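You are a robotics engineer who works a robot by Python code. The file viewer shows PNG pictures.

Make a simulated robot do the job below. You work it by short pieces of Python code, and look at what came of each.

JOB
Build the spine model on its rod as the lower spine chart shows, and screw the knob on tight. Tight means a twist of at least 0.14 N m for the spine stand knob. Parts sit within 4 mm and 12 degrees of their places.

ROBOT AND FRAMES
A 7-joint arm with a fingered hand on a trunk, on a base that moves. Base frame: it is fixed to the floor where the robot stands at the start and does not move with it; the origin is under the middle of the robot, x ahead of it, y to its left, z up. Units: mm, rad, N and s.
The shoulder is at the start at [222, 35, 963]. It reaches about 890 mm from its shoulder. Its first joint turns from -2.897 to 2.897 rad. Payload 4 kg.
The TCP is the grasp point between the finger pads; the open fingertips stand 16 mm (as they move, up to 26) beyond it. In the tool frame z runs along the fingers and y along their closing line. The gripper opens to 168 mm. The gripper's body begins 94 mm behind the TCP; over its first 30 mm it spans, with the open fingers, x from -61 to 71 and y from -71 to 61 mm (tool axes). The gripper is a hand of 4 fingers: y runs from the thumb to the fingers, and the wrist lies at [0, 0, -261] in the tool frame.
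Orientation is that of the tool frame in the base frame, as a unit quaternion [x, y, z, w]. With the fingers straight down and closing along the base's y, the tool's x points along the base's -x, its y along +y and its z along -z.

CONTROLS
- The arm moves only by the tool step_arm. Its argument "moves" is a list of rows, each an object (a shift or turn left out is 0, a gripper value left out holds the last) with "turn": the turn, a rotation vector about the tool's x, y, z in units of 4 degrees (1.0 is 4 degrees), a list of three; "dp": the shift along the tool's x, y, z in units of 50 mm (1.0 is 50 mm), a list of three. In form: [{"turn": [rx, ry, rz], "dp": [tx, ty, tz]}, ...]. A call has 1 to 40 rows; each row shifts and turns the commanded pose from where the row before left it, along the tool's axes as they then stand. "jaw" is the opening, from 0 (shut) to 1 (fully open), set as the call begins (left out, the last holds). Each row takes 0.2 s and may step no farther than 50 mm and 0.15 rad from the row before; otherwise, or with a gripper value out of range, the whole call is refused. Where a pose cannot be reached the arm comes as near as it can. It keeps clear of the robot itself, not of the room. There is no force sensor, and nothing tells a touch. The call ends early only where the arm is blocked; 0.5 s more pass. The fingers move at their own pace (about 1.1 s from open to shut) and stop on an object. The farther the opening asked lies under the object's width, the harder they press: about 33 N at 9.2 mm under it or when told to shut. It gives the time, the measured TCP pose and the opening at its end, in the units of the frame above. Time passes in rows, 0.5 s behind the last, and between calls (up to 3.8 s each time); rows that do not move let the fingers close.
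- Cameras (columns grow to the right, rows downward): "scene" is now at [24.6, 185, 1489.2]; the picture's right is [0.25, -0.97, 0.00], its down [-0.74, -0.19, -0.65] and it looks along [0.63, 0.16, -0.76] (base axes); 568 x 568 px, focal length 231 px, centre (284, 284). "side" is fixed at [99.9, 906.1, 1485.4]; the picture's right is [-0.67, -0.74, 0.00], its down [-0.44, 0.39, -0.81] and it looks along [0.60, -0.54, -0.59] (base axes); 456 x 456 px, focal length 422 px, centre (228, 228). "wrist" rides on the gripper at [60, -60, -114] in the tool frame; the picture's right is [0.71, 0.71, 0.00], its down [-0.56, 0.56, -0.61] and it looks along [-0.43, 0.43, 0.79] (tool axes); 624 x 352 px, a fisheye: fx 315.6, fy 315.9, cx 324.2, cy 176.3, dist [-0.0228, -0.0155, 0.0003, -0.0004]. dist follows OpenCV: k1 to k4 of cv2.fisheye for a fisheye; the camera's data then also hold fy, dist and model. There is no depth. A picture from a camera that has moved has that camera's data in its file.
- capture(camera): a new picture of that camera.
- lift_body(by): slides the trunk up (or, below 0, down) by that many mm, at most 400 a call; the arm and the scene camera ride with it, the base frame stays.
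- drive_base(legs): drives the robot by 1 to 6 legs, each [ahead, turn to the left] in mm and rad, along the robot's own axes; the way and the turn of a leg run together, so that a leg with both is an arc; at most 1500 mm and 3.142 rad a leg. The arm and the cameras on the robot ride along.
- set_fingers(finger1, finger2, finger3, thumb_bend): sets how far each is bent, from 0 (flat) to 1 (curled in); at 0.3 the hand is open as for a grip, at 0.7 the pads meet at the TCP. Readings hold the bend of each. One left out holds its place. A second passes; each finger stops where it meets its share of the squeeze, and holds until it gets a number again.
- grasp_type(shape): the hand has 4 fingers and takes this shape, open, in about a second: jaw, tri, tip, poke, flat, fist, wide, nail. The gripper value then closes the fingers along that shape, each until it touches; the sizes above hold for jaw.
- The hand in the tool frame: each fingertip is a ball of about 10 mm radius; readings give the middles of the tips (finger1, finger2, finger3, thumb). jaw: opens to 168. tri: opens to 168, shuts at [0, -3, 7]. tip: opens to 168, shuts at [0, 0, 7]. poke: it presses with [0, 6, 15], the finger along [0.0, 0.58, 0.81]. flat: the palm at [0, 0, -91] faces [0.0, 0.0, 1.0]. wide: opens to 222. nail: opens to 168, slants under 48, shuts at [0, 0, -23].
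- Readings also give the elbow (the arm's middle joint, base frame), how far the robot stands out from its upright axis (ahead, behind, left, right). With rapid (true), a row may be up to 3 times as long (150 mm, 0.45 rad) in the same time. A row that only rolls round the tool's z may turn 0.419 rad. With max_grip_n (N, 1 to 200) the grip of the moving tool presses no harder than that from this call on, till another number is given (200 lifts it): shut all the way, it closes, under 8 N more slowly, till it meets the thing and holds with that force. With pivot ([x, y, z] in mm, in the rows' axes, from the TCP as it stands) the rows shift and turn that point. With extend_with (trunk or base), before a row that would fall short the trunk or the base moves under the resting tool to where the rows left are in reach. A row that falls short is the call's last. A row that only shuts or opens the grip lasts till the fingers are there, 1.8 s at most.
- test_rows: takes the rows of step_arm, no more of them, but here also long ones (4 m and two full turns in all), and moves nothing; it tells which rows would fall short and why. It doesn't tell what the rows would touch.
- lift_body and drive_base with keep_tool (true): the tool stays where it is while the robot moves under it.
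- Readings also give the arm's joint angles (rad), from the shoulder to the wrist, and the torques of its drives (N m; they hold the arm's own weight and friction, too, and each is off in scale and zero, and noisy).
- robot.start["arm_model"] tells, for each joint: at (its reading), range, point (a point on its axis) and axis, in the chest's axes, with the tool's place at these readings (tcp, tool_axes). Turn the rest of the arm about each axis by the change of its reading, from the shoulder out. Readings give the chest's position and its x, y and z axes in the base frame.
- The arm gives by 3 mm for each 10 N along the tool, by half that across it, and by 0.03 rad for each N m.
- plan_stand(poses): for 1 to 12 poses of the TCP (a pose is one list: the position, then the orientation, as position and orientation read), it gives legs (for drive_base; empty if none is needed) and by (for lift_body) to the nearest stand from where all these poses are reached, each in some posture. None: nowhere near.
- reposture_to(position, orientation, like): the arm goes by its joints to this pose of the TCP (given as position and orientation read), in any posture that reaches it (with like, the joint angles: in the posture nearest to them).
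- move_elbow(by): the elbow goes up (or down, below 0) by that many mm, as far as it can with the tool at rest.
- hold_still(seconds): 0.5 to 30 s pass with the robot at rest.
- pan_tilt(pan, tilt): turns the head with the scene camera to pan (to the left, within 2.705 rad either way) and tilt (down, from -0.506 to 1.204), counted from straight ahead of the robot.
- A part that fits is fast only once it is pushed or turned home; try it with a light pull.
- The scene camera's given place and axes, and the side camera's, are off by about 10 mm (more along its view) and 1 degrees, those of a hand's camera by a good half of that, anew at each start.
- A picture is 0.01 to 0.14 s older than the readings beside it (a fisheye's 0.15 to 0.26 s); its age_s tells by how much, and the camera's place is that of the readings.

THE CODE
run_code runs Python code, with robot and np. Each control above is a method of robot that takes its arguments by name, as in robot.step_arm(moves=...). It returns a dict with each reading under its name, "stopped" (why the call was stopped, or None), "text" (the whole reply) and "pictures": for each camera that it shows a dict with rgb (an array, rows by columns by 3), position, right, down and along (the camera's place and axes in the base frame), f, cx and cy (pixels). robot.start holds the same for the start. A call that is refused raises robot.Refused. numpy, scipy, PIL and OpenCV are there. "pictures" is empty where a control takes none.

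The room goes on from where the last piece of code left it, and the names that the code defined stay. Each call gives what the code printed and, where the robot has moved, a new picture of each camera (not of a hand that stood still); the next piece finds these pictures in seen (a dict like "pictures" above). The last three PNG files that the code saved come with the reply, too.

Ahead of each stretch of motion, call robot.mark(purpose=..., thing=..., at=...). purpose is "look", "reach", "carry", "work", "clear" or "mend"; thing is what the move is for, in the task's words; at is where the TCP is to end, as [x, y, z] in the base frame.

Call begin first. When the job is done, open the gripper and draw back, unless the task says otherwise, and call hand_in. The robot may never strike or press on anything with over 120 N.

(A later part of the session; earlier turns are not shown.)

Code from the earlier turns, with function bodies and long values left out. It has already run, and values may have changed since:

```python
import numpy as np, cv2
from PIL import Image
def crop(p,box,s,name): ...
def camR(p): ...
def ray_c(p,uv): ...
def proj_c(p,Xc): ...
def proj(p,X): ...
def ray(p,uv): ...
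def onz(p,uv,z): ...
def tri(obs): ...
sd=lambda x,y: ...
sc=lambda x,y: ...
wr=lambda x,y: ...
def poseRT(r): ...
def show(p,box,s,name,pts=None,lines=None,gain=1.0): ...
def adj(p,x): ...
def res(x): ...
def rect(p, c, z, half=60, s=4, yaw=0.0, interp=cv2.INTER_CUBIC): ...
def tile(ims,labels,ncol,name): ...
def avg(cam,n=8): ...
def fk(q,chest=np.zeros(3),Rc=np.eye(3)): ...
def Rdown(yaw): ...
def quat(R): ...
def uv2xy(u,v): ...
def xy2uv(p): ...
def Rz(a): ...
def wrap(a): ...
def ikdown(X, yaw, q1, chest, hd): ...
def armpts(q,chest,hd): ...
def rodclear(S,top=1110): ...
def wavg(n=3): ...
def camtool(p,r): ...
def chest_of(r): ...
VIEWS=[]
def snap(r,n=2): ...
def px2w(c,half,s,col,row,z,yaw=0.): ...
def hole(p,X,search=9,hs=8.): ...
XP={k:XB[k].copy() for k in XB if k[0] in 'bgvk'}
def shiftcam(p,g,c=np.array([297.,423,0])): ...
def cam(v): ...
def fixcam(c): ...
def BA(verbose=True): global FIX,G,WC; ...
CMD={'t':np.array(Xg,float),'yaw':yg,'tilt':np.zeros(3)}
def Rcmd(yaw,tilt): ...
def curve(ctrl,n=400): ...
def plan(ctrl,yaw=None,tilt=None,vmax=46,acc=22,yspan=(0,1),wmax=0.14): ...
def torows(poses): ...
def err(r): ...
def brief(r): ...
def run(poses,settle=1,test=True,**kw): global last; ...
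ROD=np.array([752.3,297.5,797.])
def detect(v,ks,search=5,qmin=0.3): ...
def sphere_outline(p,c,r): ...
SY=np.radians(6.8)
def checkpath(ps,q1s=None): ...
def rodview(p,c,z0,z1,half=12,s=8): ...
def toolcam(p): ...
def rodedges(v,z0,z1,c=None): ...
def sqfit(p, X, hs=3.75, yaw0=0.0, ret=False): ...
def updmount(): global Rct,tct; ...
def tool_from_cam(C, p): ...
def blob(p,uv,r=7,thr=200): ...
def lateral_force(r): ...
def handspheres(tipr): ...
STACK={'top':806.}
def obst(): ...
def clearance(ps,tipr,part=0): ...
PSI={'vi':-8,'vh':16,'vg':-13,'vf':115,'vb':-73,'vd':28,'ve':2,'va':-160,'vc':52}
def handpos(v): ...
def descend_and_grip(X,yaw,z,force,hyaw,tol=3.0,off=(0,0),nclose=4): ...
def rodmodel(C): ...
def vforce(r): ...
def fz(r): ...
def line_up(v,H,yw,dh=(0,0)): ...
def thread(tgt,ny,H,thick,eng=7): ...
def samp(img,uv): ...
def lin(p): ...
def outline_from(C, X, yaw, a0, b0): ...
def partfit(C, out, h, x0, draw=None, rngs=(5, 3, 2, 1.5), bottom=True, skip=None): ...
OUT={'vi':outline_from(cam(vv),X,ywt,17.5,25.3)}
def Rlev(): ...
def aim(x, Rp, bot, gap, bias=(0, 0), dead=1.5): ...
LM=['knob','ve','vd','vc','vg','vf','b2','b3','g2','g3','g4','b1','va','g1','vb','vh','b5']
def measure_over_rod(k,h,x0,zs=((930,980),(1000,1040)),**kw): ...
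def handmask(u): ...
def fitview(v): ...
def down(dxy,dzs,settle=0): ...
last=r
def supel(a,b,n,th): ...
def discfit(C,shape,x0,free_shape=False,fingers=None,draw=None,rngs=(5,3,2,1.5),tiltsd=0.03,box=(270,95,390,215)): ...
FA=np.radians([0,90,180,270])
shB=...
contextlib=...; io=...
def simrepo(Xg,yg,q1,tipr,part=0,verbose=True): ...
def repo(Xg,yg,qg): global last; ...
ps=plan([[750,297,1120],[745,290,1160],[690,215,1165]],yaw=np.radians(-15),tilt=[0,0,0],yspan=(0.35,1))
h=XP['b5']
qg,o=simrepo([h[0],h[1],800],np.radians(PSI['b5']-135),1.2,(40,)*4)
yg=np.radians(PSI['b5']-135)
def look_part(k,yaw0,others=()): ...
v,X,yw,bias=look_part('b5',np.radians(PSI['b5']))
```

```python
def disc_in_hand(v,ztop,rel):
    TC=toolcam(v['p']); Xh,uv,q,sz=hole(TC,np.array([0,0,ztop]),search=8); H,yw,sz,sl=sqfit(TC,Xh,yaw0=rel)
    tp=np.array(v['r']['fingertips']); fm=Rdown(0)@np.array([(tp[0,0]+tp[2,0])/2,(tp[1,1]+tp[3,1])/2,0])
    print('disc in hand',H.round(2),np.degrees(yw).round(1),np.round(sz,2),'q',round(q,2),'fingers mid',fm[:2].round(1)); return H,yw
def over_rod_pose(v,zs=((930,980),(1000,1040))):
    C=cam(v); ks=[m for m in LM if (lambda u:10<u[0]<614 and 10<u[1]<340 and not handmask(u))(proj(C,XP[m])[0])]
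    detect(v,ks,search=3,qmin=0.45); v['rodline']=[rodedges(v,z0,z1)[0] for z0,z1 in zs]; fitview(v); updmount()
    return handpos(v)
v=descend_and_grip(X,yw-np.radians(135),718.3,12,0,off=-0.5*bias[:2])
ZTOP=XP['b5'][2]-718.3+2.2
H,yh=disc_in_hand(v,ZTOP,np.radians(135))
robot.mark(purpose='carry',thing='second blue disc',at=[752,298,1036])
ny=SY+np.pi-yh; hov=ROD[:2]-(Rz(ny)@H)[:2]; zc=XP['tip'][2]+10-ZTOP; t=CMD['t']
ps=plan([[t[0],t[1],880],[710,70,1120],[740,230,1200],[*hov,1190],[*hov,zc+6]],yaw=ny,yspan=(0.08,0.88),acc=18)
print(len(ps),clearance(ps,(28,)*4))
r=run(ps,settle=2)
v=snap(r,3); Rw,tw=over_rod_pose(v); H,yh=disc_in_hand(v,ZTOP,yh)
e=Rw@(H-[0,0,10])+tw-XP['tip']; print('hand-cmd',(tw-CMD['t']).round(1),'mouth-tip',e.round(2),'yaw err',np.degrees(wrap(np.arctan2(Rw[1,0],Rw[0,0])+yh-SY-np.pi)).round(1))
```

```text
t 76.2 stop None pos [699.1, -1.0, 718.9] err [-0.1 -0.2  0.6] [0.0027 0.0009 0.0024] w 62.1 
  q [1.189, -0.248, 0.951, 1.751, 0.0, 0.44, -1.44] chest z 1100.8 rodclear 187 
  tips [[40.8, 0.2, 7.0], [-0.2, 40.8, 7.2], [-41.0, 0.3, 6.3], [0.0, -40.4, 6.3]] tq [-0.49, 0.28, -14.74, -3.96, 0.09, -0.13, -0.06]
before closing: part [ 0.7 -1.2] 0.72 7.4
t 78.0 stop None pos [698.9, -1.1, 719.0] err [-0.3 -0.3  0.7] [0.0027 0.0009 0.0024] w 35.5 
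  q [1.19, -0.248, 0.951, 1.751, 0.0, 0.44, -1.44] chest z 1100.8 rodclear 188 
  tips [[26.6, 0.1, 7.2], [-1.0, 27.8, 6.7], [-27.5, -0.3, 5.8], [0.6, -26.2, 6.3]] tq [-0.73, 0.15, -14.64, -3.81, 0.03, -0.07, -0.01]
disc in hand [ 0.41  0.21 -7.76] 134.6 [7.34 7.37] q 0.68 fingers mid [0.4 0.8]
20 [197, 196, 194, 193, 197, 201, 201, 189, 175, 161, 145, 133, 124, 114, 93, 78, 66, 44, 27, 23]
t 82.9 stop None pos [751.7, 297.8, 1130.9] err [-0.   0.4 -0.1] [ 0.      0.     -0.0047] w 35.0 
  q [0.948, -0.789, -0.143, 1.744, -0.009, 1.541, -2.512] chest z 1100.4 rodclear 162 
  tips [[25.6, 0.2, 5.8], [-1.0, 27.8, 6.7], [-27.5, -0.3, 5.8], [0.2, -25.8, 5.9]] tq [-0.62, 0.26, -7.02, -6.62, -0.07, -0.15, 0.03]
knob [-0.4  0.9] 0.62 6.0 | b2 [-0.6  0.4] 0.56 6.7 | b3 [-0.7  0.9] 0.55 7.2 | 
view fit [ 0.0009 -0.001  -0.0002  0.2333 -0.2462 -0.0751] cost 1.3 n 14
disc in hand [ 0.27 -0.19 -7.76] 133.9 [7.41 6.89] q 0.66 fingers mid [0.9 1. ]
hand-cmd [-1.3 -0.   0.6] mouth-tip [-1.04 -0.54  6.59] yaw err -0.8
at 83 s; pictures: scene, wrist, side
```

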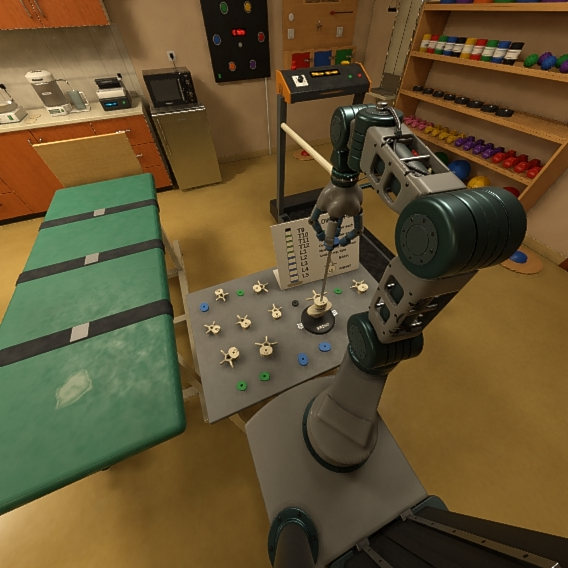

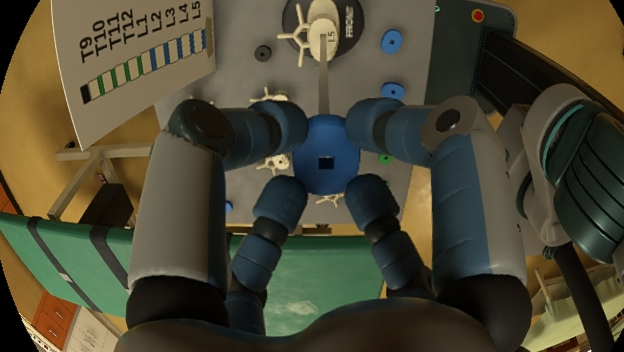

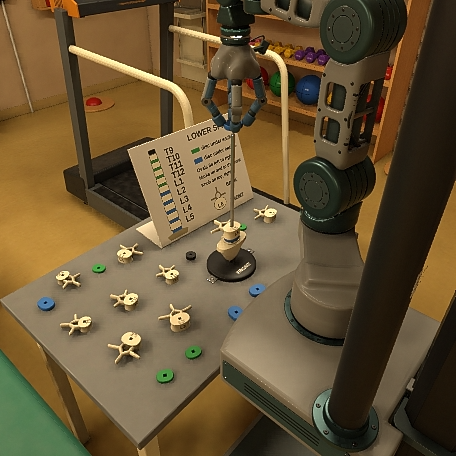

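```python
show(v['p'],(290,105,372,205),8,'a.png',gain=1.6)
r=down((0.9,0.3),[1.5,4,6.5,9,11,12.5])
v=snap(r); H2,_=disc_in_hand(v,ZTOP,yh) if False else (H,0)
show(v['p'],(290,105,372,205),8,'b.png',gain=1.6)
def slide_down(zend,slow=22):
    t=CMD['t']; F=lateral_force(last); d=np.clip(F/6,-.6,.6)*(np.hypot(*F)>1.2)
    r=down(d,list(np.arange(3,slow+.1,3.2)))
    F=lateral_force(r)
    if fz(r)>5 or np.hypot(*F)>7: raise RuntimeError('force at the shoulder')
    t=CMD['t']+[*(np.clip(F/5,-.8,.8)*(np.hypot(*F)>1.2)),0]
    if t[2]>zend+0.5:
        r=run(plan([[t[0],t[1],zend]],vmax=16,acc=8),settle=0); print('side',lateral_force(r),'up',fz(r))
    return r
if fz(r)<3 and np.hypot(*lateral_force(r))<4: slide_down(1036,slow=23)
```

```text
t 84.7 stop None pos [753.1, 296.8, 1118.3] err [ 0.5 -0.9 -0.2] [ 0.0036  0.0018 -0.0029] w 35.0 
  q [0.955, -0.792, -0.141, 1.789, -0.026, 1.494, -2.496] chest z 1100.4 rodclear 149 
  tips [[26.6, 0.0, 6.4], [-1.0, 27.8, 6.7], [-27.5, -0.3, 5.8], [0.2, -25.8, 5.9]] tq [-0.69, 0.17, -7.32, -6.58, 0.08, -0.15, -0.01]
side [-0.2  0.5] up -0.8
t 86.6 stop None pos [752.4, 296.8, 1095.2] err [-0.2 -0.9 -1.1] [ 0.0036  0.0018 -0.0029] w 35.7 
  q [0.962, -0.808, -0.138, 1.861, -0.01, 1.421, -2.505] chest z 1100.4 rodclear 127 
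  tips [[26.4, 0.2, 5.7], [0.6, 26.6, 5.9], [-27.5, -0.3, 5.8], [0.2, -25.8, 5.9]] tq [-0.64, 0.31, -7.17, -6.23, -0.09, -0.14, 0.04]
side [-0.1 -0.4] up -0.2
t 88.4 stop None pos [753.6, 297.7, 1037.2] err [1.  0.  1.2] [ 0.0045 -0.     -0.0002] w 32.9 
  q [0.979, -0.834, -0.105, 2.033, -0.007, 1.211, -2.503] chest z 1100.5 rodclear 69 
  tips [[20.4, 0.2, 4.3], [0.1, 21.4, 4.1], [-21.5, -0.1, 4.1], [-0.1, -22.1, 5.7]] tq [0.38, 1.01, -6.41, -5.43, 0.8, -0.04, 0.05]
side [0.3 4.3] up 3.4
at 88 s; pictures: scene, wrist, side, a.png, b.png
```

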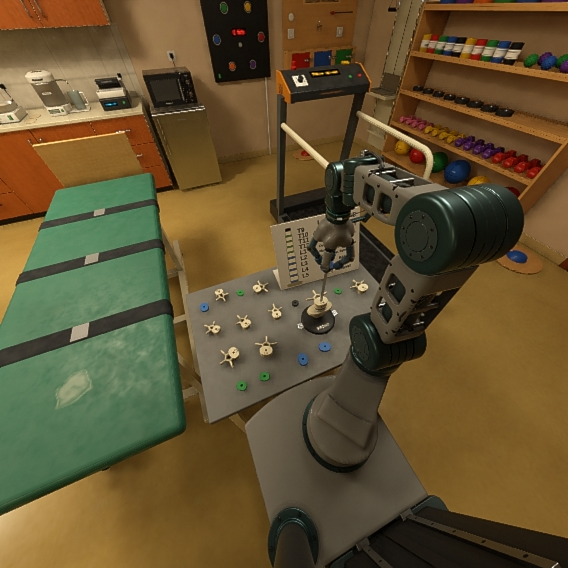

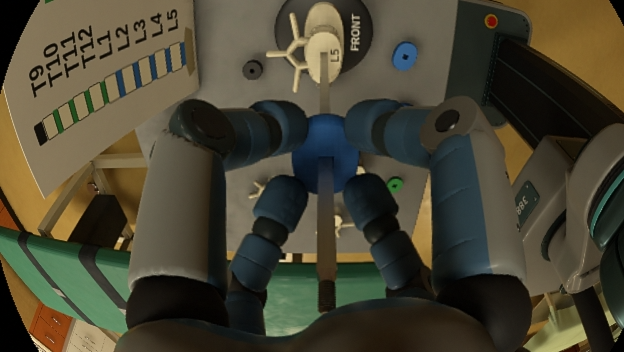

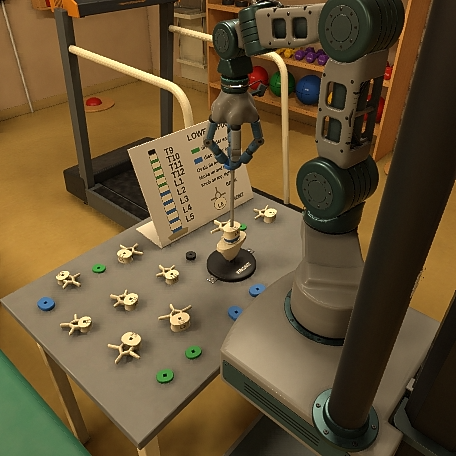

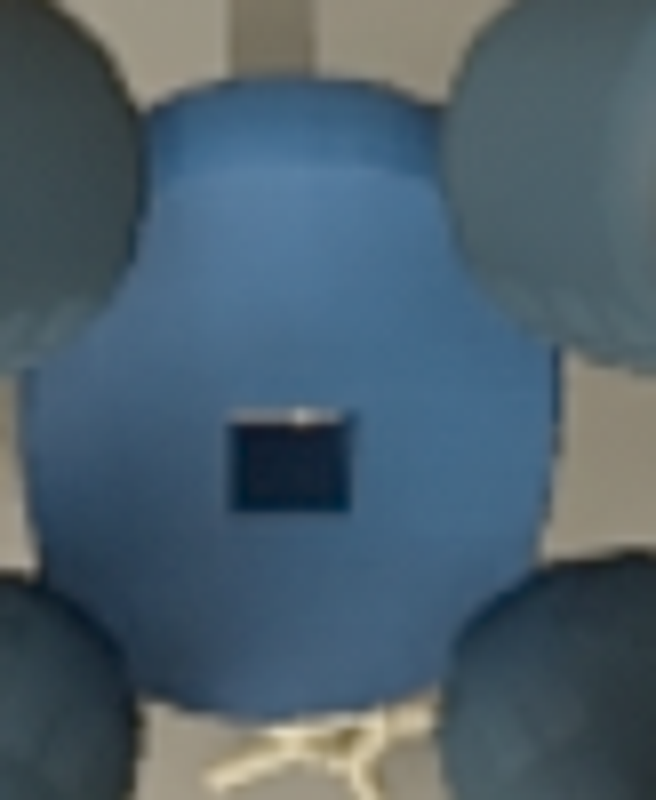

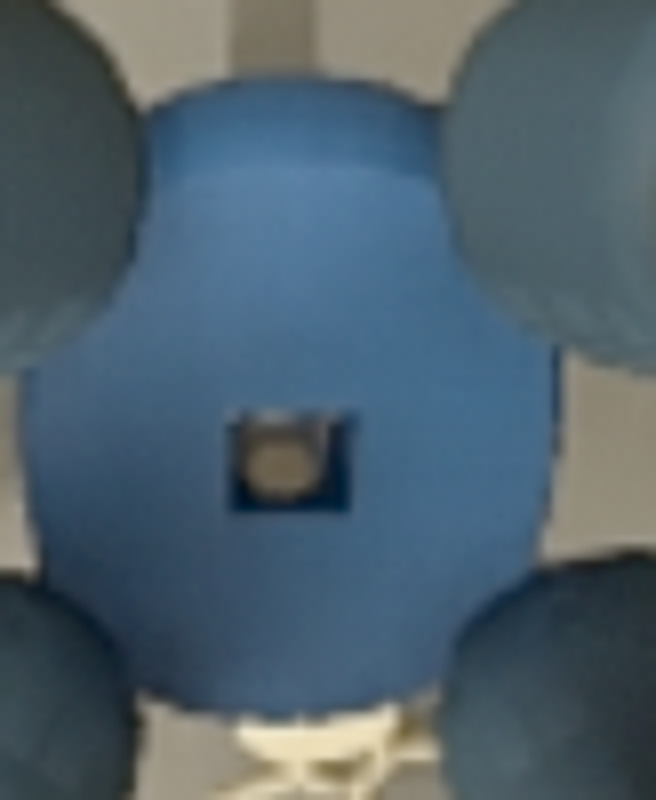

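```python
show(seen['side'],(205,120,265,190),14,'a.png',gain=1.2)
robot.mark(purpose='clear',thing='second blue disc',at=[752,297,1140])
r=robot.grasp_type(shape='tip'); last=r; brief(r); STACK['top']=845.
sp=robot.capture(camera='side')['pictures']['side']; show(sp,(200,190,270,270),12,'b.png')
```

```text
t 89.3 stop None pos [753.0, 296.3, 1036.6] err [ 0.4 -1.4  0.6] [ 0.0018  0.0009 -0.002 ] w 166.3 
  q [0.979, -0.834, -0.105, 2.037, -0.005, 1.21, -2.501] chest z 1100.4 rodclear 67 
  tips [[118.0, -0.3, -7.4], [0.1, 88.9, 8.8], [-114.2, -0.2, -4.7], [0.7, -89.0, 7.7]] tq [-0.92, 0.17, -7.48, -6.48, 0.08, -0.14, -0.01]
at 89 s; pictures: scene, wrist, side, a.png, b.png
```

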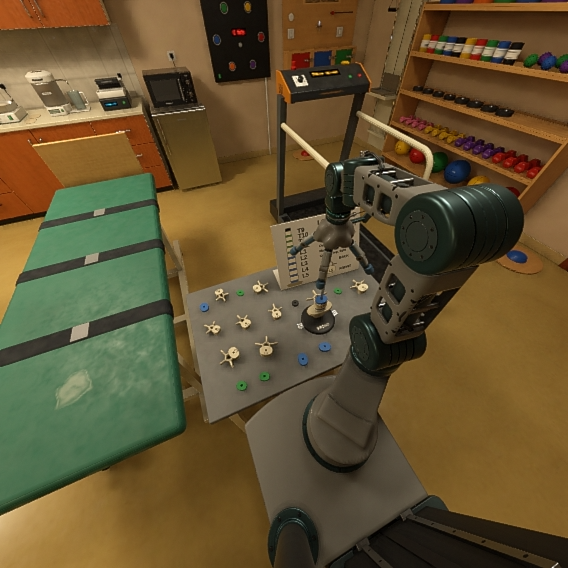

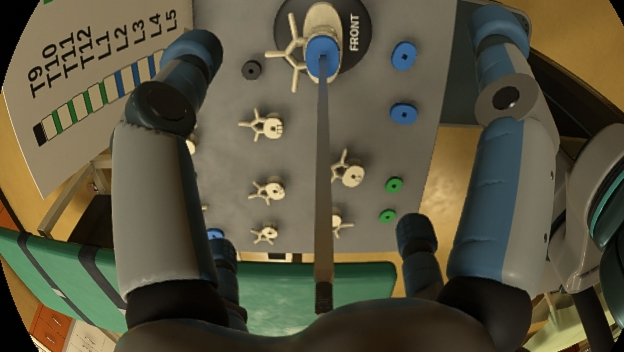

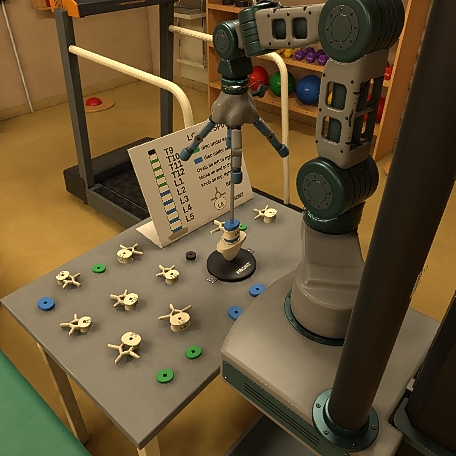

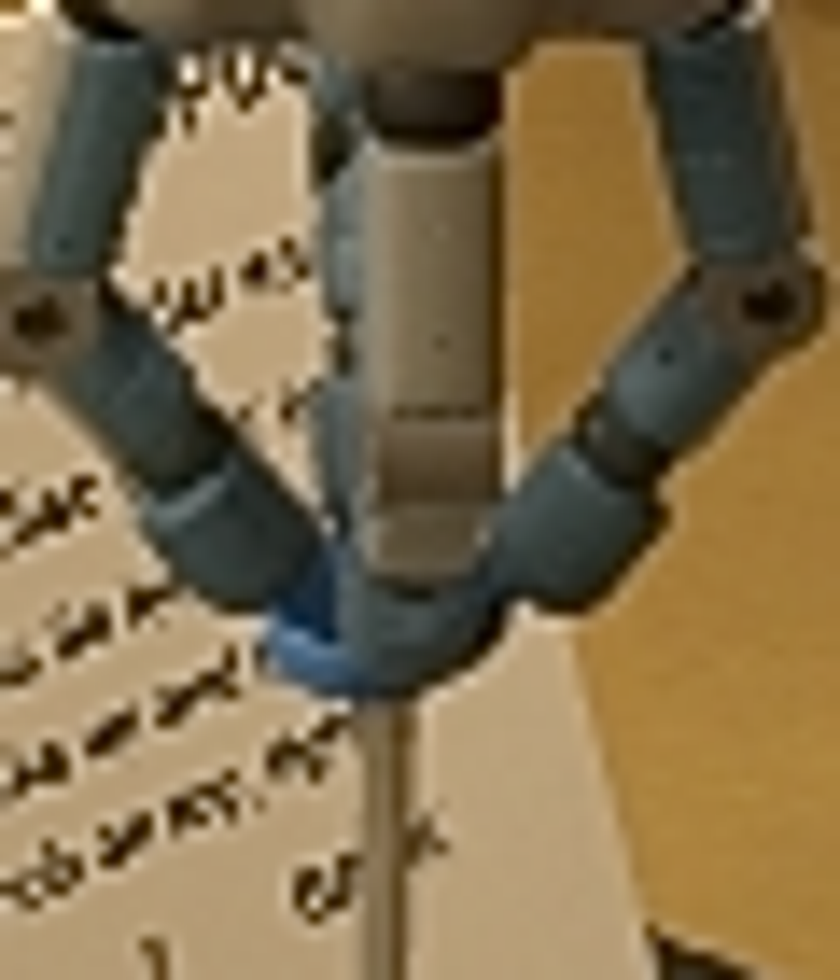

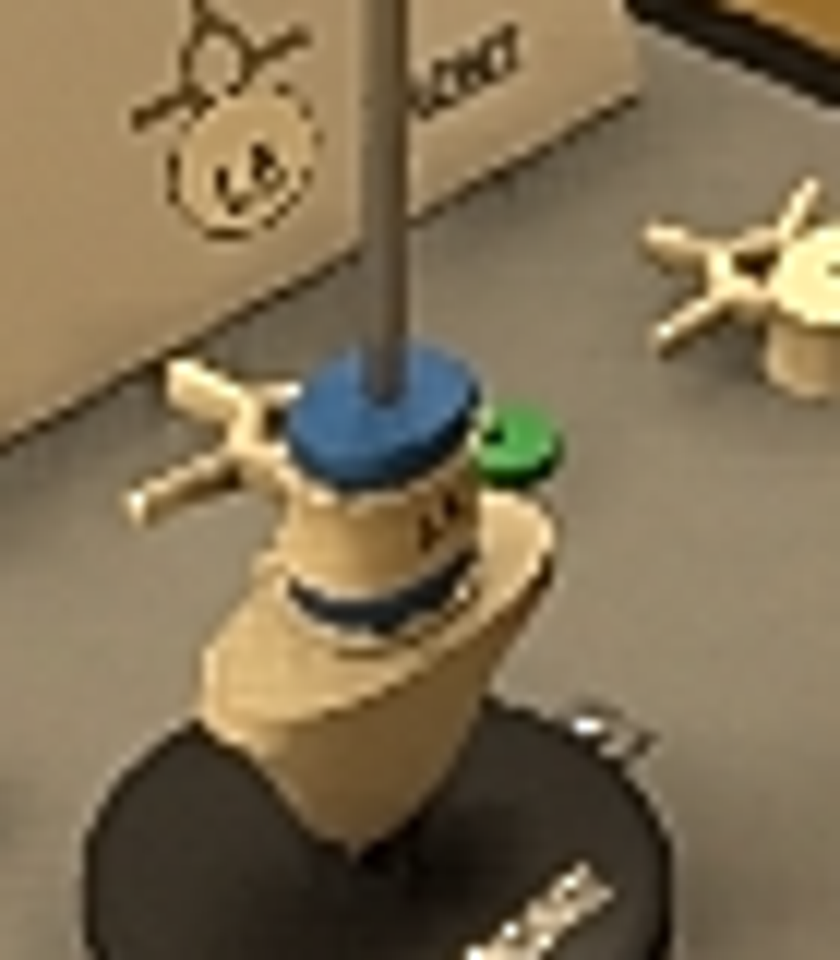

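```python
print('up force in disc grasps',[fz(dict(last,**{'joint angles':q,'joint torques':[0,0,tq,0,0,0,0]})) for q,tq in (([1.196,-0.26,0.874,1.787,0,0.48,-1.454],-14.65),([1.189,-0.248,0.951,1.751,0,0.44,-1.44],-14.74),([-0.52,1.14,1.105,1.414,0,0.625,0.066],-16.38))])
def to_pick(k,yaw,zh,tipr,via=None,jaw=None,thing=None,zg=719,go=True):
    t=CMD['t']; h=XP[k]; d=(h[:2]-t[:2]); L=np.linalg.norm(d); u=d/L
    mid=t[:2]+u*min(150,L*0.8) if via is None else np.array(via,float)
    ps=plan([[t[0],t[1],1150],[*(t[:2]+u*25),1195],[*mid,1160],[h[0],h[1],1000],[h[0],h[1],zh]],yaw=yaw,yspan=(0.12,0.92),acc=20)
    c=clearance(ps,tipr); print(len(ps),c)
    if min(c)<12: raise RuntimeError('too close')
    if go:
        robot.mark(purpose='reach',thing=thing,at=[float(h[0]),float(h[1]),zg]); return run(ps,settle=1,jaw=jaw)
    return ps
LM.remove('vh')
r=to_pick('vh',np.radians(16),772,(124,46,124,46),jaw=74/168,thing='vertebra L4')
r=robot.set_fingers(finger3=0.3); last=r; brief(r)
v,X,yw,bias=look_part('vh',np.radians(16),['g4'])
```

```text
up force in disc grasps [np.float64(1.1), np.float64(1.6), np.float64(1.2)]
17 [23, 28, 26, 39, 56, 66, 79, 94, 107, 126, 108, 87, 67, 48, 30, 21, 18]
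t 93.2 stop None pos [836.2, 50.9, 772.0] err [-0.5 -0.3  0. ] [0.002  0.0003 0.0057] w 74.0 
  q [1.194, -0.546, 0.991, 1.375, -0.003, 0.773, -2.379] chest z 1100.0 rodclear 125 
  tips [[123.7, -0.9, -13.6], [0.3, 45.7, 7.4], [-123.8, -0.1, -11.5], [-0.1, -47.1, 7.1]] tq [-0.02, -0.16, -17.03, -5.05, 0.12, -0.22, -0.01]
t 94.5 stop None pos [835.8, 50.8, 772.2] err [-0.9 -0.4  0.2] [0.002  0.0003 0.0037] w 119.1 
  q [1.194, -0.548, 0.991, 1.379, -0.003, 0.771, -2.379] chest z 1100.0 rodclear 124 
  tips [[123.7, -0.9, -13.6], [0.3, 45.7, 7.4], [-104.9, 0.0, 2.1], [-0.1, -47.1, 7.1]] tq [-0.69, 0.18, -16.7, -5.22, 0.04, -0.14, 0.0]
vh [0.7 0.6] 0.66 7.5 | 
g4 [0.4 0.3] 0.83 7.2 | 
vh seen at [837.4  51.8 723.7] yaw 16.1 [7.59 7.57] [ 0.012 -0.018  0.002  0.005] off map 0.9
view fit [-0.      0.0001  0.0004  0.2611 -0.5754 -0.4372] cost 1.4 n 10
hand-cmd [-2.5 -1.2  0. ] part [836.8  51.3 723.7]
at 95 s; pictures: scene, wrist, side, a.png
```

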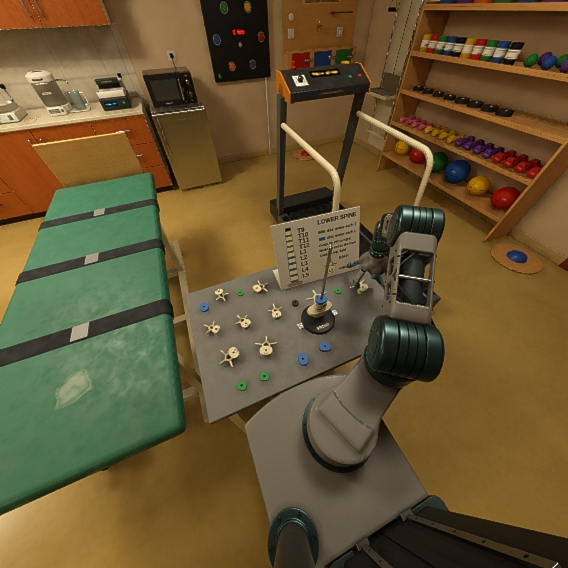

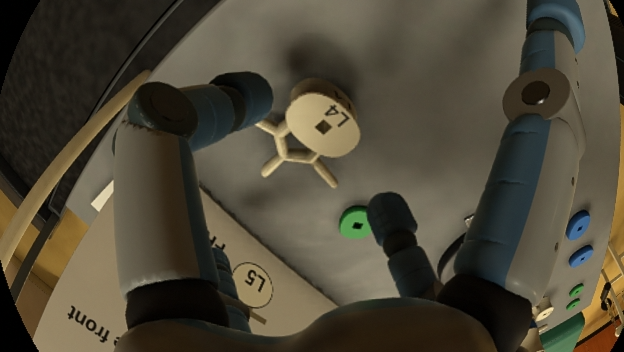

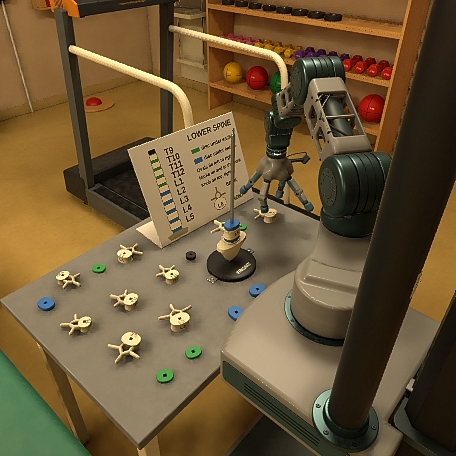

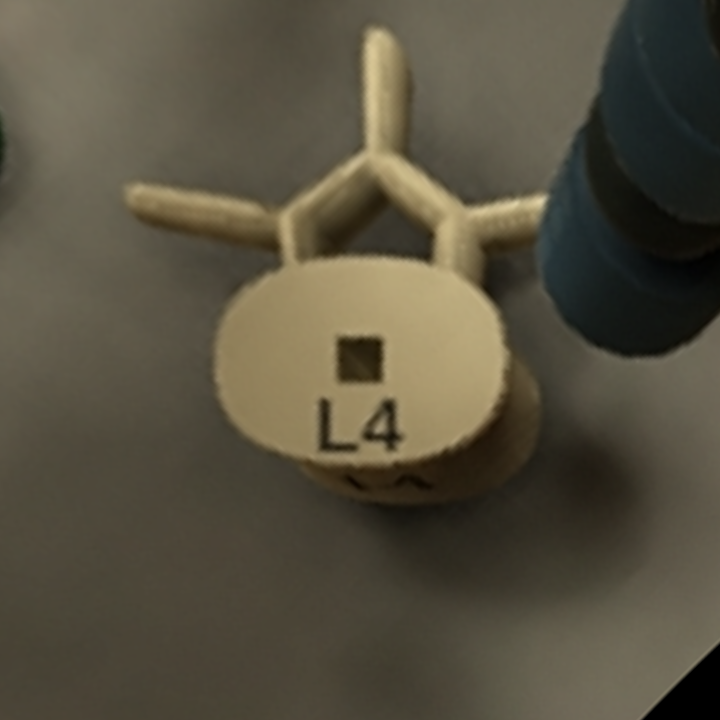

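```python
HC=np.array([-0.2,-1.0,0])
def calib_vert(k,v,X,yw,a0,b0,h0):
    OUT[k]=outline_from(cam(v),X,yw,a0,b0); hs=[h0-1.5,h0,h0+1.5]; tl=[]
    for h in hs:
        with contextlib.redirect_stdout(io.StringIO()): x,R,bot=partfit(cam(v),OUT[k],h,[*X,0,0,yw])
        d=X[:2]-cam(v)['position'][:2]; tl.append(R[:2,2]@d/np.linalg.norm(d))
    h=np.polyval(np.polyfit(tl,hs,1),0.006); print('height',round(h,1),np.round(tl,3)); return float(np.clip(h,h0-1.5,h0+1.5))
def carry_vert(k,h,ztop,thing,via,yspan=(0.08,0.88)):
    v=VIEWS[-1]; TC=toolcam(v['p']); X0=hole(TC,np.array([0,0,ztop]))[0]
    x,Rp,bot=partfit(TC,OUT[k],h,[*X0,0,0.02,0]); t=CMD['t']
    ny=SY-x[5]; hov=XP['tip']+[0,0,6]-Rz(ny)@bot
    ps=plan([[t[0],t[1],880]]+via+[[hov[0],hov[1],1195],hov],yaw=ny,yspan=yspan,acc=18)
    c=clearance(ps[:-4],(100,30,100,30),part=1); print(len(ps),c)
    if min(c)<12: raise RuntimeError('too close')
    robot.mark(purpose='carry',thing=thing,at=[752,298,1040])
    run(ps,settle=2)
    return measure_over_rod(k,h,x,draw='a.png')
HV={'vh':calib_vert('vh',v,X,yw,17.2,24.2,26)}
v=descend_and_grip(X,yw,719.5,12,0,off=-(0.8*bias+Rz(yw)@HC)[:2])
v,x,Rp,bot,bias,e=carry_vert('vh',HV['vh'],XP['vh'][2]-719.5+1,'vertebra L4',[[815,90,1130],[765,240,1205]])
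```

```text
outline back 17.3 front 17.6 half-width 24.2, med res 0.16
height 26.6 [ 0.029  0.013 -0.004]
t 96.1 stop None pos [838.8, 52.9, 717.9] err [ 0.1 -0.4 -1.6] [0.002  0.0003 0.005 ] w 119.1 
  q [1.192, -0.553, 1.14, 1.302, -0.003, 0.698, -2.372] chest z 1098.1 rodclear 102 
  tips [[123.7, -0.9, -13.6], [0.3, 45.7, 7.4], [-107.5, -0.4, -0.5], [-0.1, -47.1, 7.1]] tq [-0.67, 0.29, -16.91, -4.99, 0.0, -0.2, 0.01]
before closing: part [1.8 0.9] 0.68 7.6
t 98.2 stop None pos [839.2, 53.0, 717.7] err [ 0.5 -0.3 -1.8] [0.002  0.0003 0.005 ] w 45.5 
  q [1.19, -0.552, 1.141, 1.3, -0.003, 0.698, -2.37] chest z 1098.1 rodclear 102 
  tips [[107.1, 0.5, 0.2], [0.4, 31.8, 6.7], [-107.2, 0.0, 0.4], [0.2, -30.3, 5.2]] tq [-0.55, 0.17, -17.29, -4.94, 0.04, -0.16, -0.01]
top [0.33 0.83 5.45] bottom [ -0.14   0.63 -21.16] rot deg [-0.4  1.  -0.1] med res 0.18 n 166 bottom res 0.02
17 [20, 27, 41, 58, 76, 94, 113, 132, 128, 113, 104, 96, 81]
t 102.3 stop None pos [752.9, 297.7, 1135.4] err [0.9 0.4 1. ] [0.     0.     0.0011] w 45.0 
  q [0.997, -0.873, -0.117, 1.705, 0.03, 1.553, -1.728] chest z 1100.0 rodclear 166 
  tips [[97.2, 0.5, 4.9], [0.4, 31.8, 6.7], [-96.6, -0.8, 5.1], [0.2, -30.3, 5.2]] tq [-0.65, 0.52, -7.56, -6.79, -0.07, -0.13, 0.03]
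knob [1.1 1. ] 0.59 6.1 | vg [1.  0.4] 0.62 6.7 | b2 [1.  0.7] 0.64 7.0 | 
view fit [ 0.0014  0.0006  0.0004 -0.0737 -0.2483 -0.2485] cost 1.2 n 14
top [0.7  1.01 5.3 ] bottom [ -0.01   0.86 -21.31] rot deg [-0.3  1.5 -0.6] med res 0.19 n 164 bottom res -0.02
hand-cmd [-0.2  0.6 -1. ] mouth-tip [-0.07  0.8   4.83] part rot [-0.4  1.5 -0.5]
at 102 s; pictures: scene, wrist, side, a.png
```

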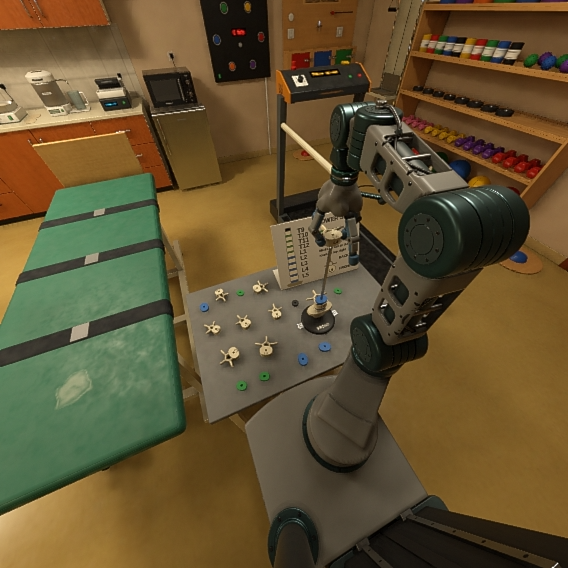

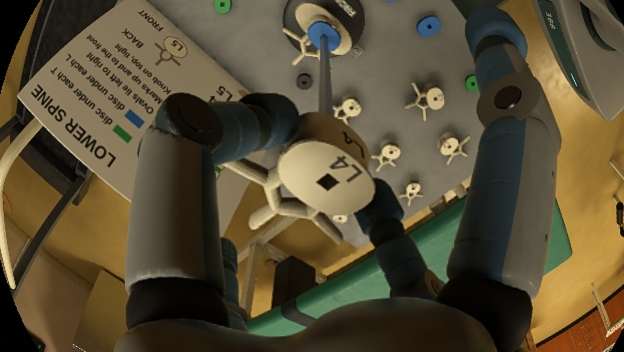

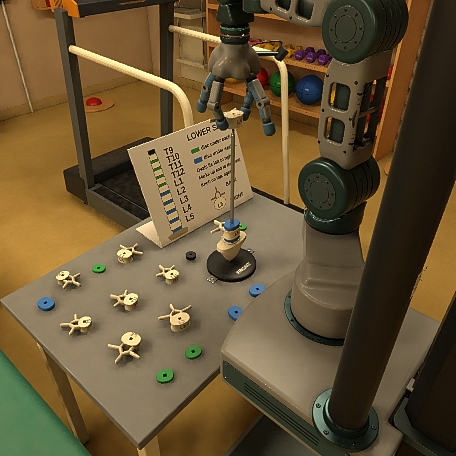

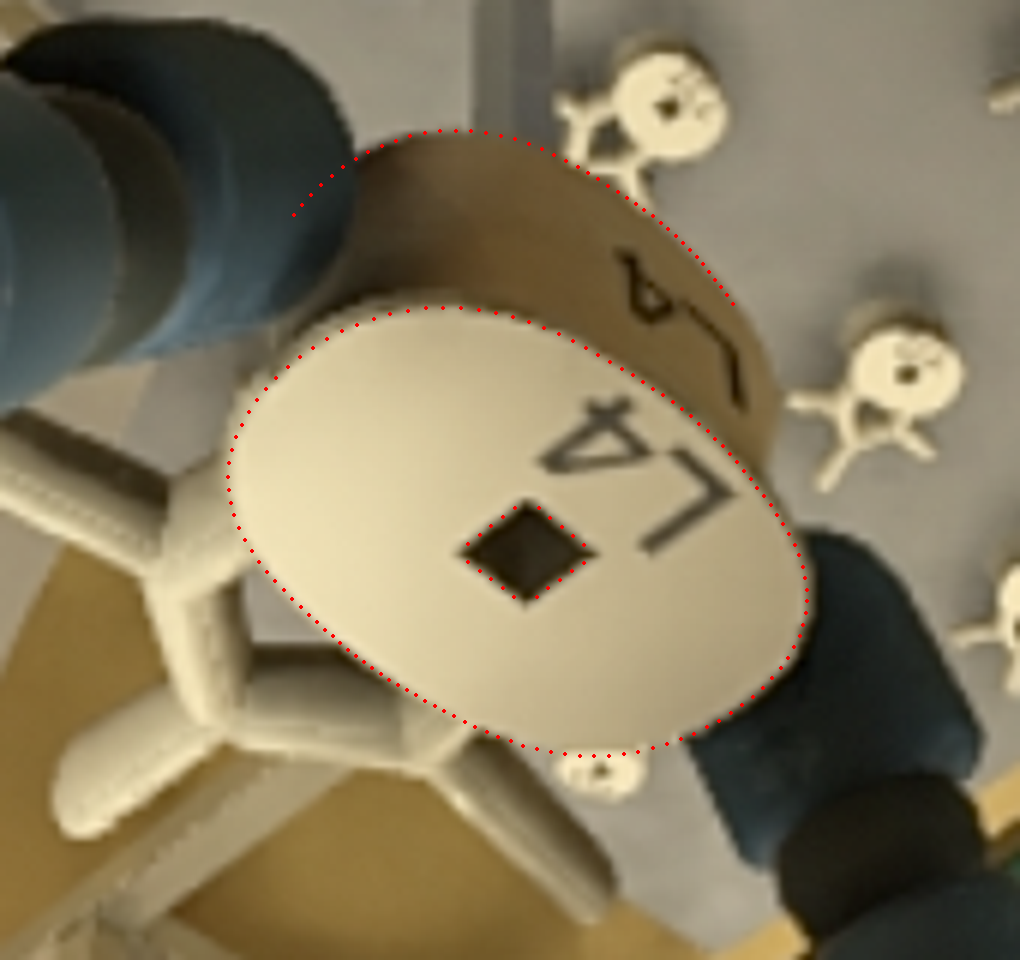

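```python
def engage(dxy,gap,eng=4.5):
    n=int(np.ceil((gap+eng)/2.2)); r=down(dxy,list(np.linspace(0,gap+eng,n+1)[1:]))
    return fz(r)<3 and np.hypot(*lateral_force(r))<3.5
ok=engage((0.35,-0.45),e[2])
v,x,Rp,bot,bias,e=measure_over_rod('vh',HV['vh'],x)
if ok:
    slide_down(1040,slow=27)
    v,x,Rp,bot,bias,e=measure_over_rod('vh',HV['vh'],x,zs=((900,930),(940,960)),skip=lambda M,T:1.*(T>=0))
```

```text
t 103.8 stop None pos [752.9, 298.1, 1124.2] err [ 0.5  1.2 -0.9] [ 0.002   0.0001 -0.0009] w 45.0 
  q [1.007, -0.857, -0.115, 1.738, -0.052, 1.518, -1.67] chest z 1100.0 rodclear 156 
  tips [[97.2, 0.5, 4.9], [0.4, 31.8, 6.7], [-96.6, -0.8, 5.1], [0.2, -30.3, 5.2]] tq [0.21, 0.8, -7.38, -6.51, 0.07, -0.2, 0.03]
side [-0.4  1.5] up 0.0
knob [-0.  -0.8] 0.65 6.2 | vg [ 0.1 -0.9] 0.67 6.7 | b2 [ 0.  -0.6] 0.63 6.9 | 
view fit [-0.0007 -0.0003 -0.0002  0.7991  0.1168  0.1194] cost 1.1 n 14
top [0.63 1.12 5.42] bottom [ -0.04   0.9  -21.19] rot deg [-0.5  1.4 -0.9] med res 0.2 n 163 bottom res -0.0
hand-cmd [ 0.   0.4 -1.1] mouth-tip [ 0.39  0.31 -4.46] part rot [-0.4  1.5 -0.7]
t 105.7 stop None pos [753.1, 299.0, 1099.3] err [ 0.8  1.9 -0.4] [ 0.0021 -0.0019  0.0011] w 45.9 
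  q [1.018, -0.881, -0.117, 1.829, -0.023, 1.428, -1.686] chest z 1100.0 rodclear 130 
  tips [[97.2, 0.5, 4.9], [-0.8, 32.0, 5.9], [-96.6, -0.8, 5.1], [0.2, -30.3, 5.2]] tq [1.13, 0.7, -6.96, -5.29, 0.36, 0.69, -0.02]
side [2.9 3.1] up 1.4
t 107.2 stop None pos [753.6, 298.0, 1040.0] err [0.7 0.3 0. ] [ 0.0021 -0.0019  0.0011] w 45.9 
  q [1.033, -0.908, -0.082, 1.998, -0.01, 1.222, -1.689] chest z 1100.0 rodclear 71 
  tips [[97.2, 0.5, 4.9], [-0.8, 32.0, 5.9], [-96.6, -0.8, 5.1], [0.2, -30.3, 5.2]] tq [0.96, 0.6, -7.36, -5.13, 0.43, 0.56, 0.0]
side [2.5 2.6] up 1.1
knob [0.6 0.2] 0.7 6.0 | 
view fit [ 0.0005 -0.      0.      0.4317 -0.1616 -0.0592] cost 0.7 n 10
top [0.49 0.64 5.98] bottom [  0.38   0.49 -20.63] rot deg [-0.3  0.2 -1. ] med res 0.19 n 130 bottom res -0.01
hand-cmd [-0.2  1.2 -0.6] mouth-tip [  1.2    1.64 -88.44] part rot [-0.1  0.1 -0.8]
at 107 s; pictures: scene, wrist, side
```

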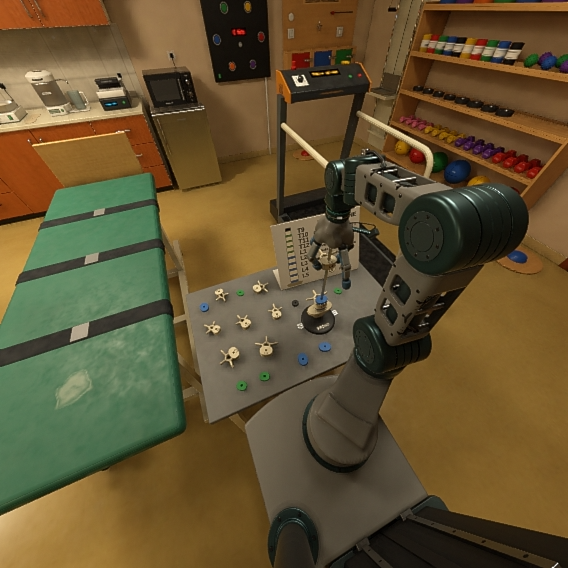

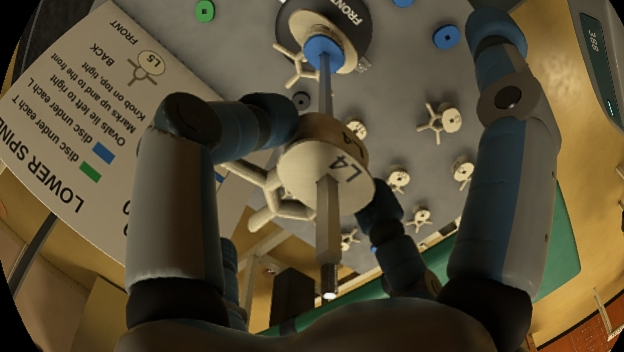

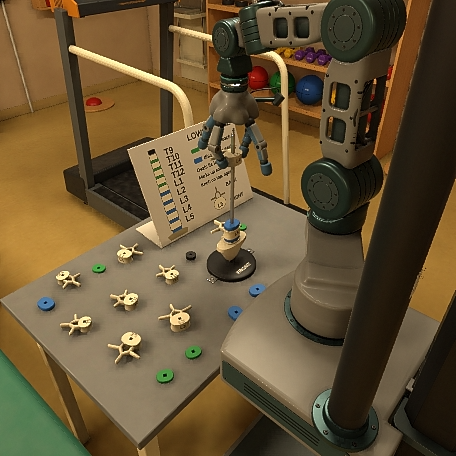

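```python
robot.mark(purpose='clear',thing='vertebra L4',at=[753,298,1140])
r=robot.grasp_type(shape='jaw'); last=r; STACK['top']=872.
LM.remove('b3')
r=to_pick('b3',np.radians(PSI['b3']+45),742,(40,)*4,jaw=62/168,thing='third blue disc',zg=716,via=(625,318))
v,X,yw,bias=look_part('b3',np.radians(PSI['b3']))
```

```text
17 [22, 22, 22, 35, 54, 59, 58, 50, 51, 55, 57, 60, 46, 43, 33, 27, 27]
t 112.1 stop None pos [628.1, 318.8, 739.9] err [-0.8  0.9 -2.1] [-0.0005  0.0019 -0.0009] w 61.6 
  q [1.389, -1.478, 0.649, 2.471, 0.0, 0.023, -1.873] chest z 1099.9 rodclear 44 
  tips [[39.9, -0.1, 6.1], [-0.2, 39.5, 7.1], [-39.7, 0.1, 6.8], [0.3, -40.5, 6.7]] tq [-0.23, 0.0, -10.06, -1.12, 0.07, -0.2, -0.03]
b3 [0.5 0.6] 0.73 7.5 | 

b3 seen at [629.4 318.6 708.3] yaw -12.9 [7.66 7.68] [-0.032 -0.     0.011  0.022] off map 0.8
view fit [ 0.0004  0.0002  0.      0.2427 -0.5008 -0.0441] cost 0.5 n 8
hand-cmd [-2.3 -0.3 -2.2] part [628.9 318.  708.3]
at 112 s; pictures: scene, wrist, side, a.png
```

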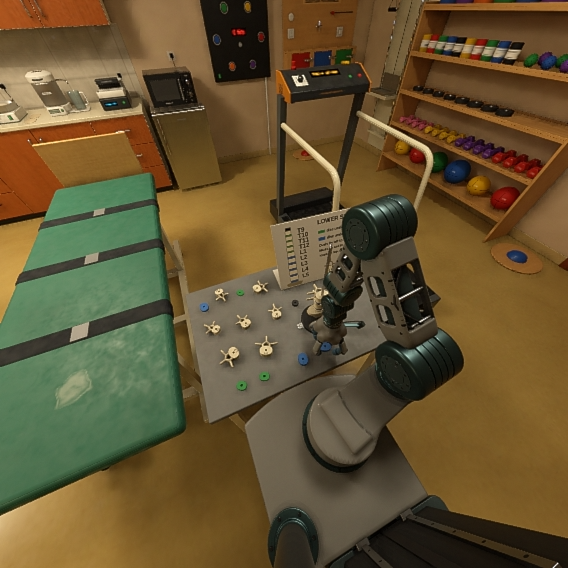

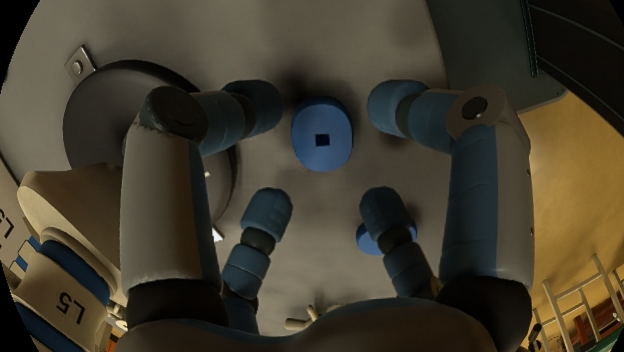

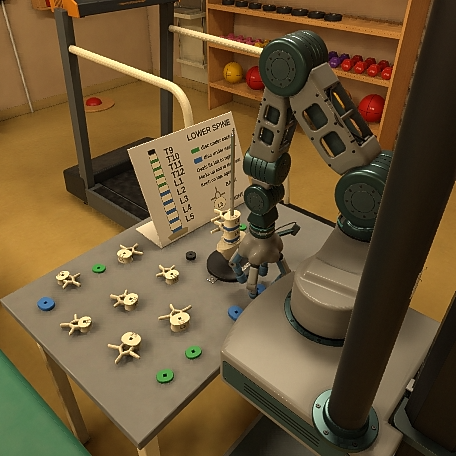

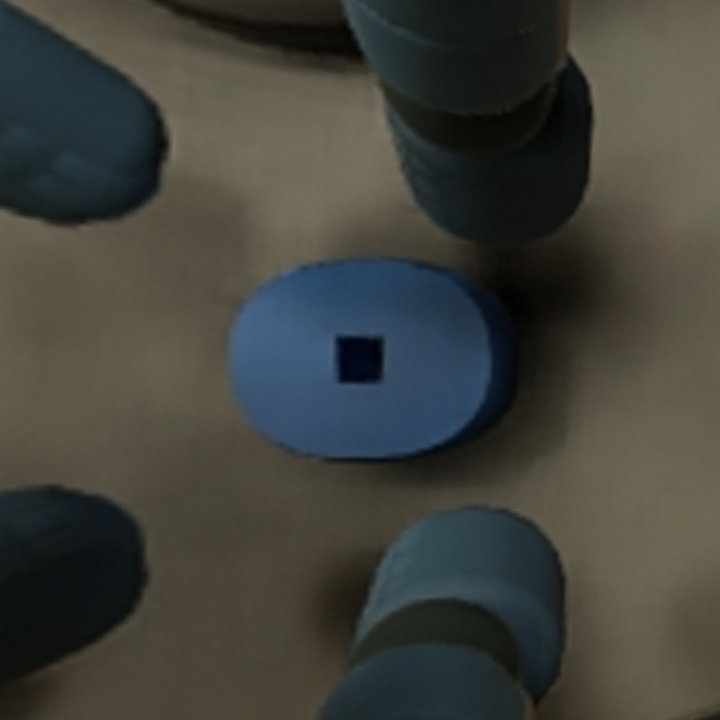

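```python
yt=yw+np.radians(45); tg=X-(0.7*bias+Rz(yt)@HC)
r=run(plan([[tg[0],tg[1],728],[tg[0],tg[1],717.3]],yaw=yt,vmax=12,acc=7),settle=0); print('up',fz(r),lateral_force(r),'hover up',fz(dict(last,**{'joint angles':[1.389,-1.478,0.649,2.471,0,0.023,-1.873],'joint torques':[0,0,-10.06,0,0,0,0]})))
v=snap(r); print(hole(cam(v),X,search=9)[0]-X, handpos(v)[1])
```

```text
t 113.2 stop None pos [629.0, 318.7, 717.5] err [-1.2 -0.5  0.2] [-0.0014 -0.0025 -0.0023] w 61.9 
  q [1.428, -1.52, 0.745, 2.405, 0.002, -0.007, -1.915] chest z 1096.1 rodclear 40 
  tips [[39.9, -0.1, 6.1], [-0.2, 39.5, 7.1], [-39.7, 0.1, 6.8], [0.2, -39.6, 7.6]] tq [-0.59, -0.29, -9.66, -0.26, 0.02, 0.01, 0.03]
up 8.6 [0.4 0.1] hover up 4.4
[ 0.27310773 -0.73347197  0.        ] [629.42994142 318.42398208 717.37878643]
at 113 s; pictures: scene, wrist, side
```

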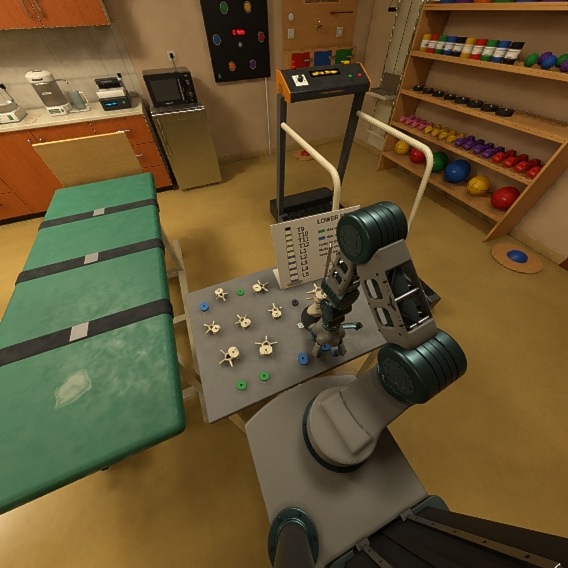

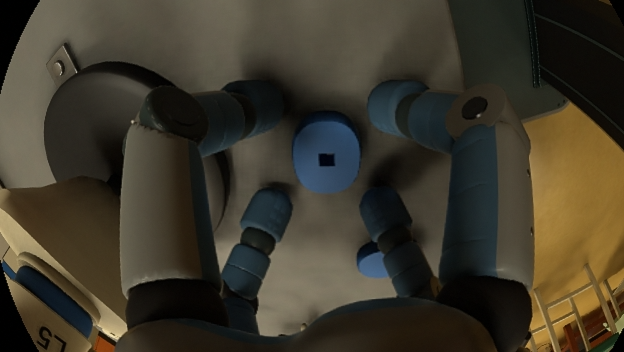

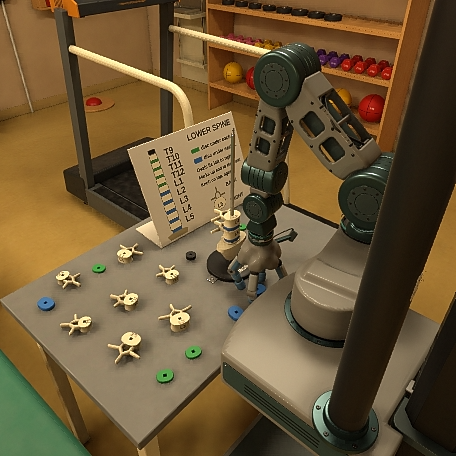

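```python
r=run([],settle=4,test=False,jaw=0,max_grip_n=10)
v=snap(r); ZTOP=708.3-717.5+1.8
H,yh=disc_in_hand(v,ZTOP,np.radians(-45))
def disc_y(H,v):
    # blend the camera's radial estimate with the fingertips' middle
    tp=np.array(v['r']['fingertips']); a=(tp[0,0]+tp[2,0])/2; b=(tp[1,1]+tp[3,1])/2
    rad=-(a-b)*0.875-0.85   # along the view, away from the camera
    vw=np.array([1,1,0])/np.sqrt(2); d=rad-H@vw; print('radial: camera %.2f fingers %.2f'%(H@vw,rad)); return H+0.4*d*vw
def carry_disc(H,yh,thick,thing,via,k180=0):
    ny=SY+k180*np.pi-yh; hov=XP['tip']+[0,0,6]-Rz(ny)@(H-[0,0,thick]); t=CMD['t']
    ps=plan([[t[0],t[1],880]]+via+[[hov[0],hov[1],1190],hov],yaw=ny,yspan=(0.08,0.88),acc=18)
    c=clearance(ps[:-3],(28,)*4); print(len(ps),c,'yaw',np.degrees(ny).round(1))
    if min(c)<12: raise RuntimeError('too close')
    robot.mark(purpose='carry',thing=thing,at=[752,298,1036])
    run(ps,settle=2)
    v=snap(last,3); Rw,tw=over_rod_pose(v,zs=ZS); H,yh=disc_in_hand(v,H[2],yh); H=disc_y(H,v)
    e=Rw@(H-[0,0,thick])+tw-XP['tip']; ye=wrap(2*(np.arctan2(Rw[1,0],Rw[0,0])+yh-SY))/2
    print('hand-cmd',(tw-CMD['t']).round(1),'mouth-tip',e.round(2),'yaw err',np.degrees(ye).round(1))
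    show(v['p'],(280,95,382,215),7,'a.png',gain=1.6)
    return v,H,yh,e,ye
ZS=((950,990),(1000,1040))
v,H,yh,e,ye=carry_disc(H,yh,10,'third blue disc',[[620,320,1130],[690,308,1205]])
```

```text
t 114.5 stop None pos [630.1, 320.1, 717.6] err [-0.1  0.9  0.3] [-0.0033 -0.003  -0.0023] w 36.8 
  q [1.428, -1.522, 0.742, 2.407, 0.003, -0.009, -1.915] chest z 1096.3 rodclear 39 
  tips [[28.9, 0.2, 7.2], [-0.3, 29.8, 7.1], [-27.7, -0.1, 7.3], [0.1, -27.8, 7.5]] tq [-0.38, 0.26, -9.15, -0.55, -0.44, 0.09, -0.07]
disc in hand [-1.12 -0.59 -7.4 ] -43.3 [7.48 7.46] q 0.74 fingers mid [-0.6  1. ]
16 [38, 34, 39, 53, 57, 72, 71, 68, 64, 63, 70, 74, 72] yaw 50.1
t 118.3 stop None pos [751.9, 299.5, 1128.1] err [-0.2  0.3 -2.5] [ 0.0018  0.0008 -0.0009] w 37.2 
  q [1.395, -1.344, 0.106, 1.482, -0.051, 1.555, -2.325] chest z 1103.1 rodclear 161 
  tips [[28.2, -0.7, 6.1], [0.2, 27.8, 5.5], [-26.1, -0.1, 5.9], [0.4, -26.0, 6.0]] tq [-0.25, -0.11, -10.18, -6.3, 0.09, -0.24, -0.04]
knob [0.1 1.4] 0.69 6.1 | b2 [-0.2  1.1] 0.59 7.1 | 
view fit [ 0.0014 -0.0003  0.0003  0.3584 -0.3047 -0.0561] cost 5.6 n 12
disc in hand [-0.51 -0.04 -7.4 ] -42.8 [7.6  7.16] q 0.68 fingers mid [-1.   0.9]
radial: camera -0.39 fingers -0.98
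hand-cmd [-1.7  0.1 -1.4] mouth-tip [-1.73  0.67  4.62] yaw err 0.4
at 118 s; pictures: scene, wrist, side, a.png
```

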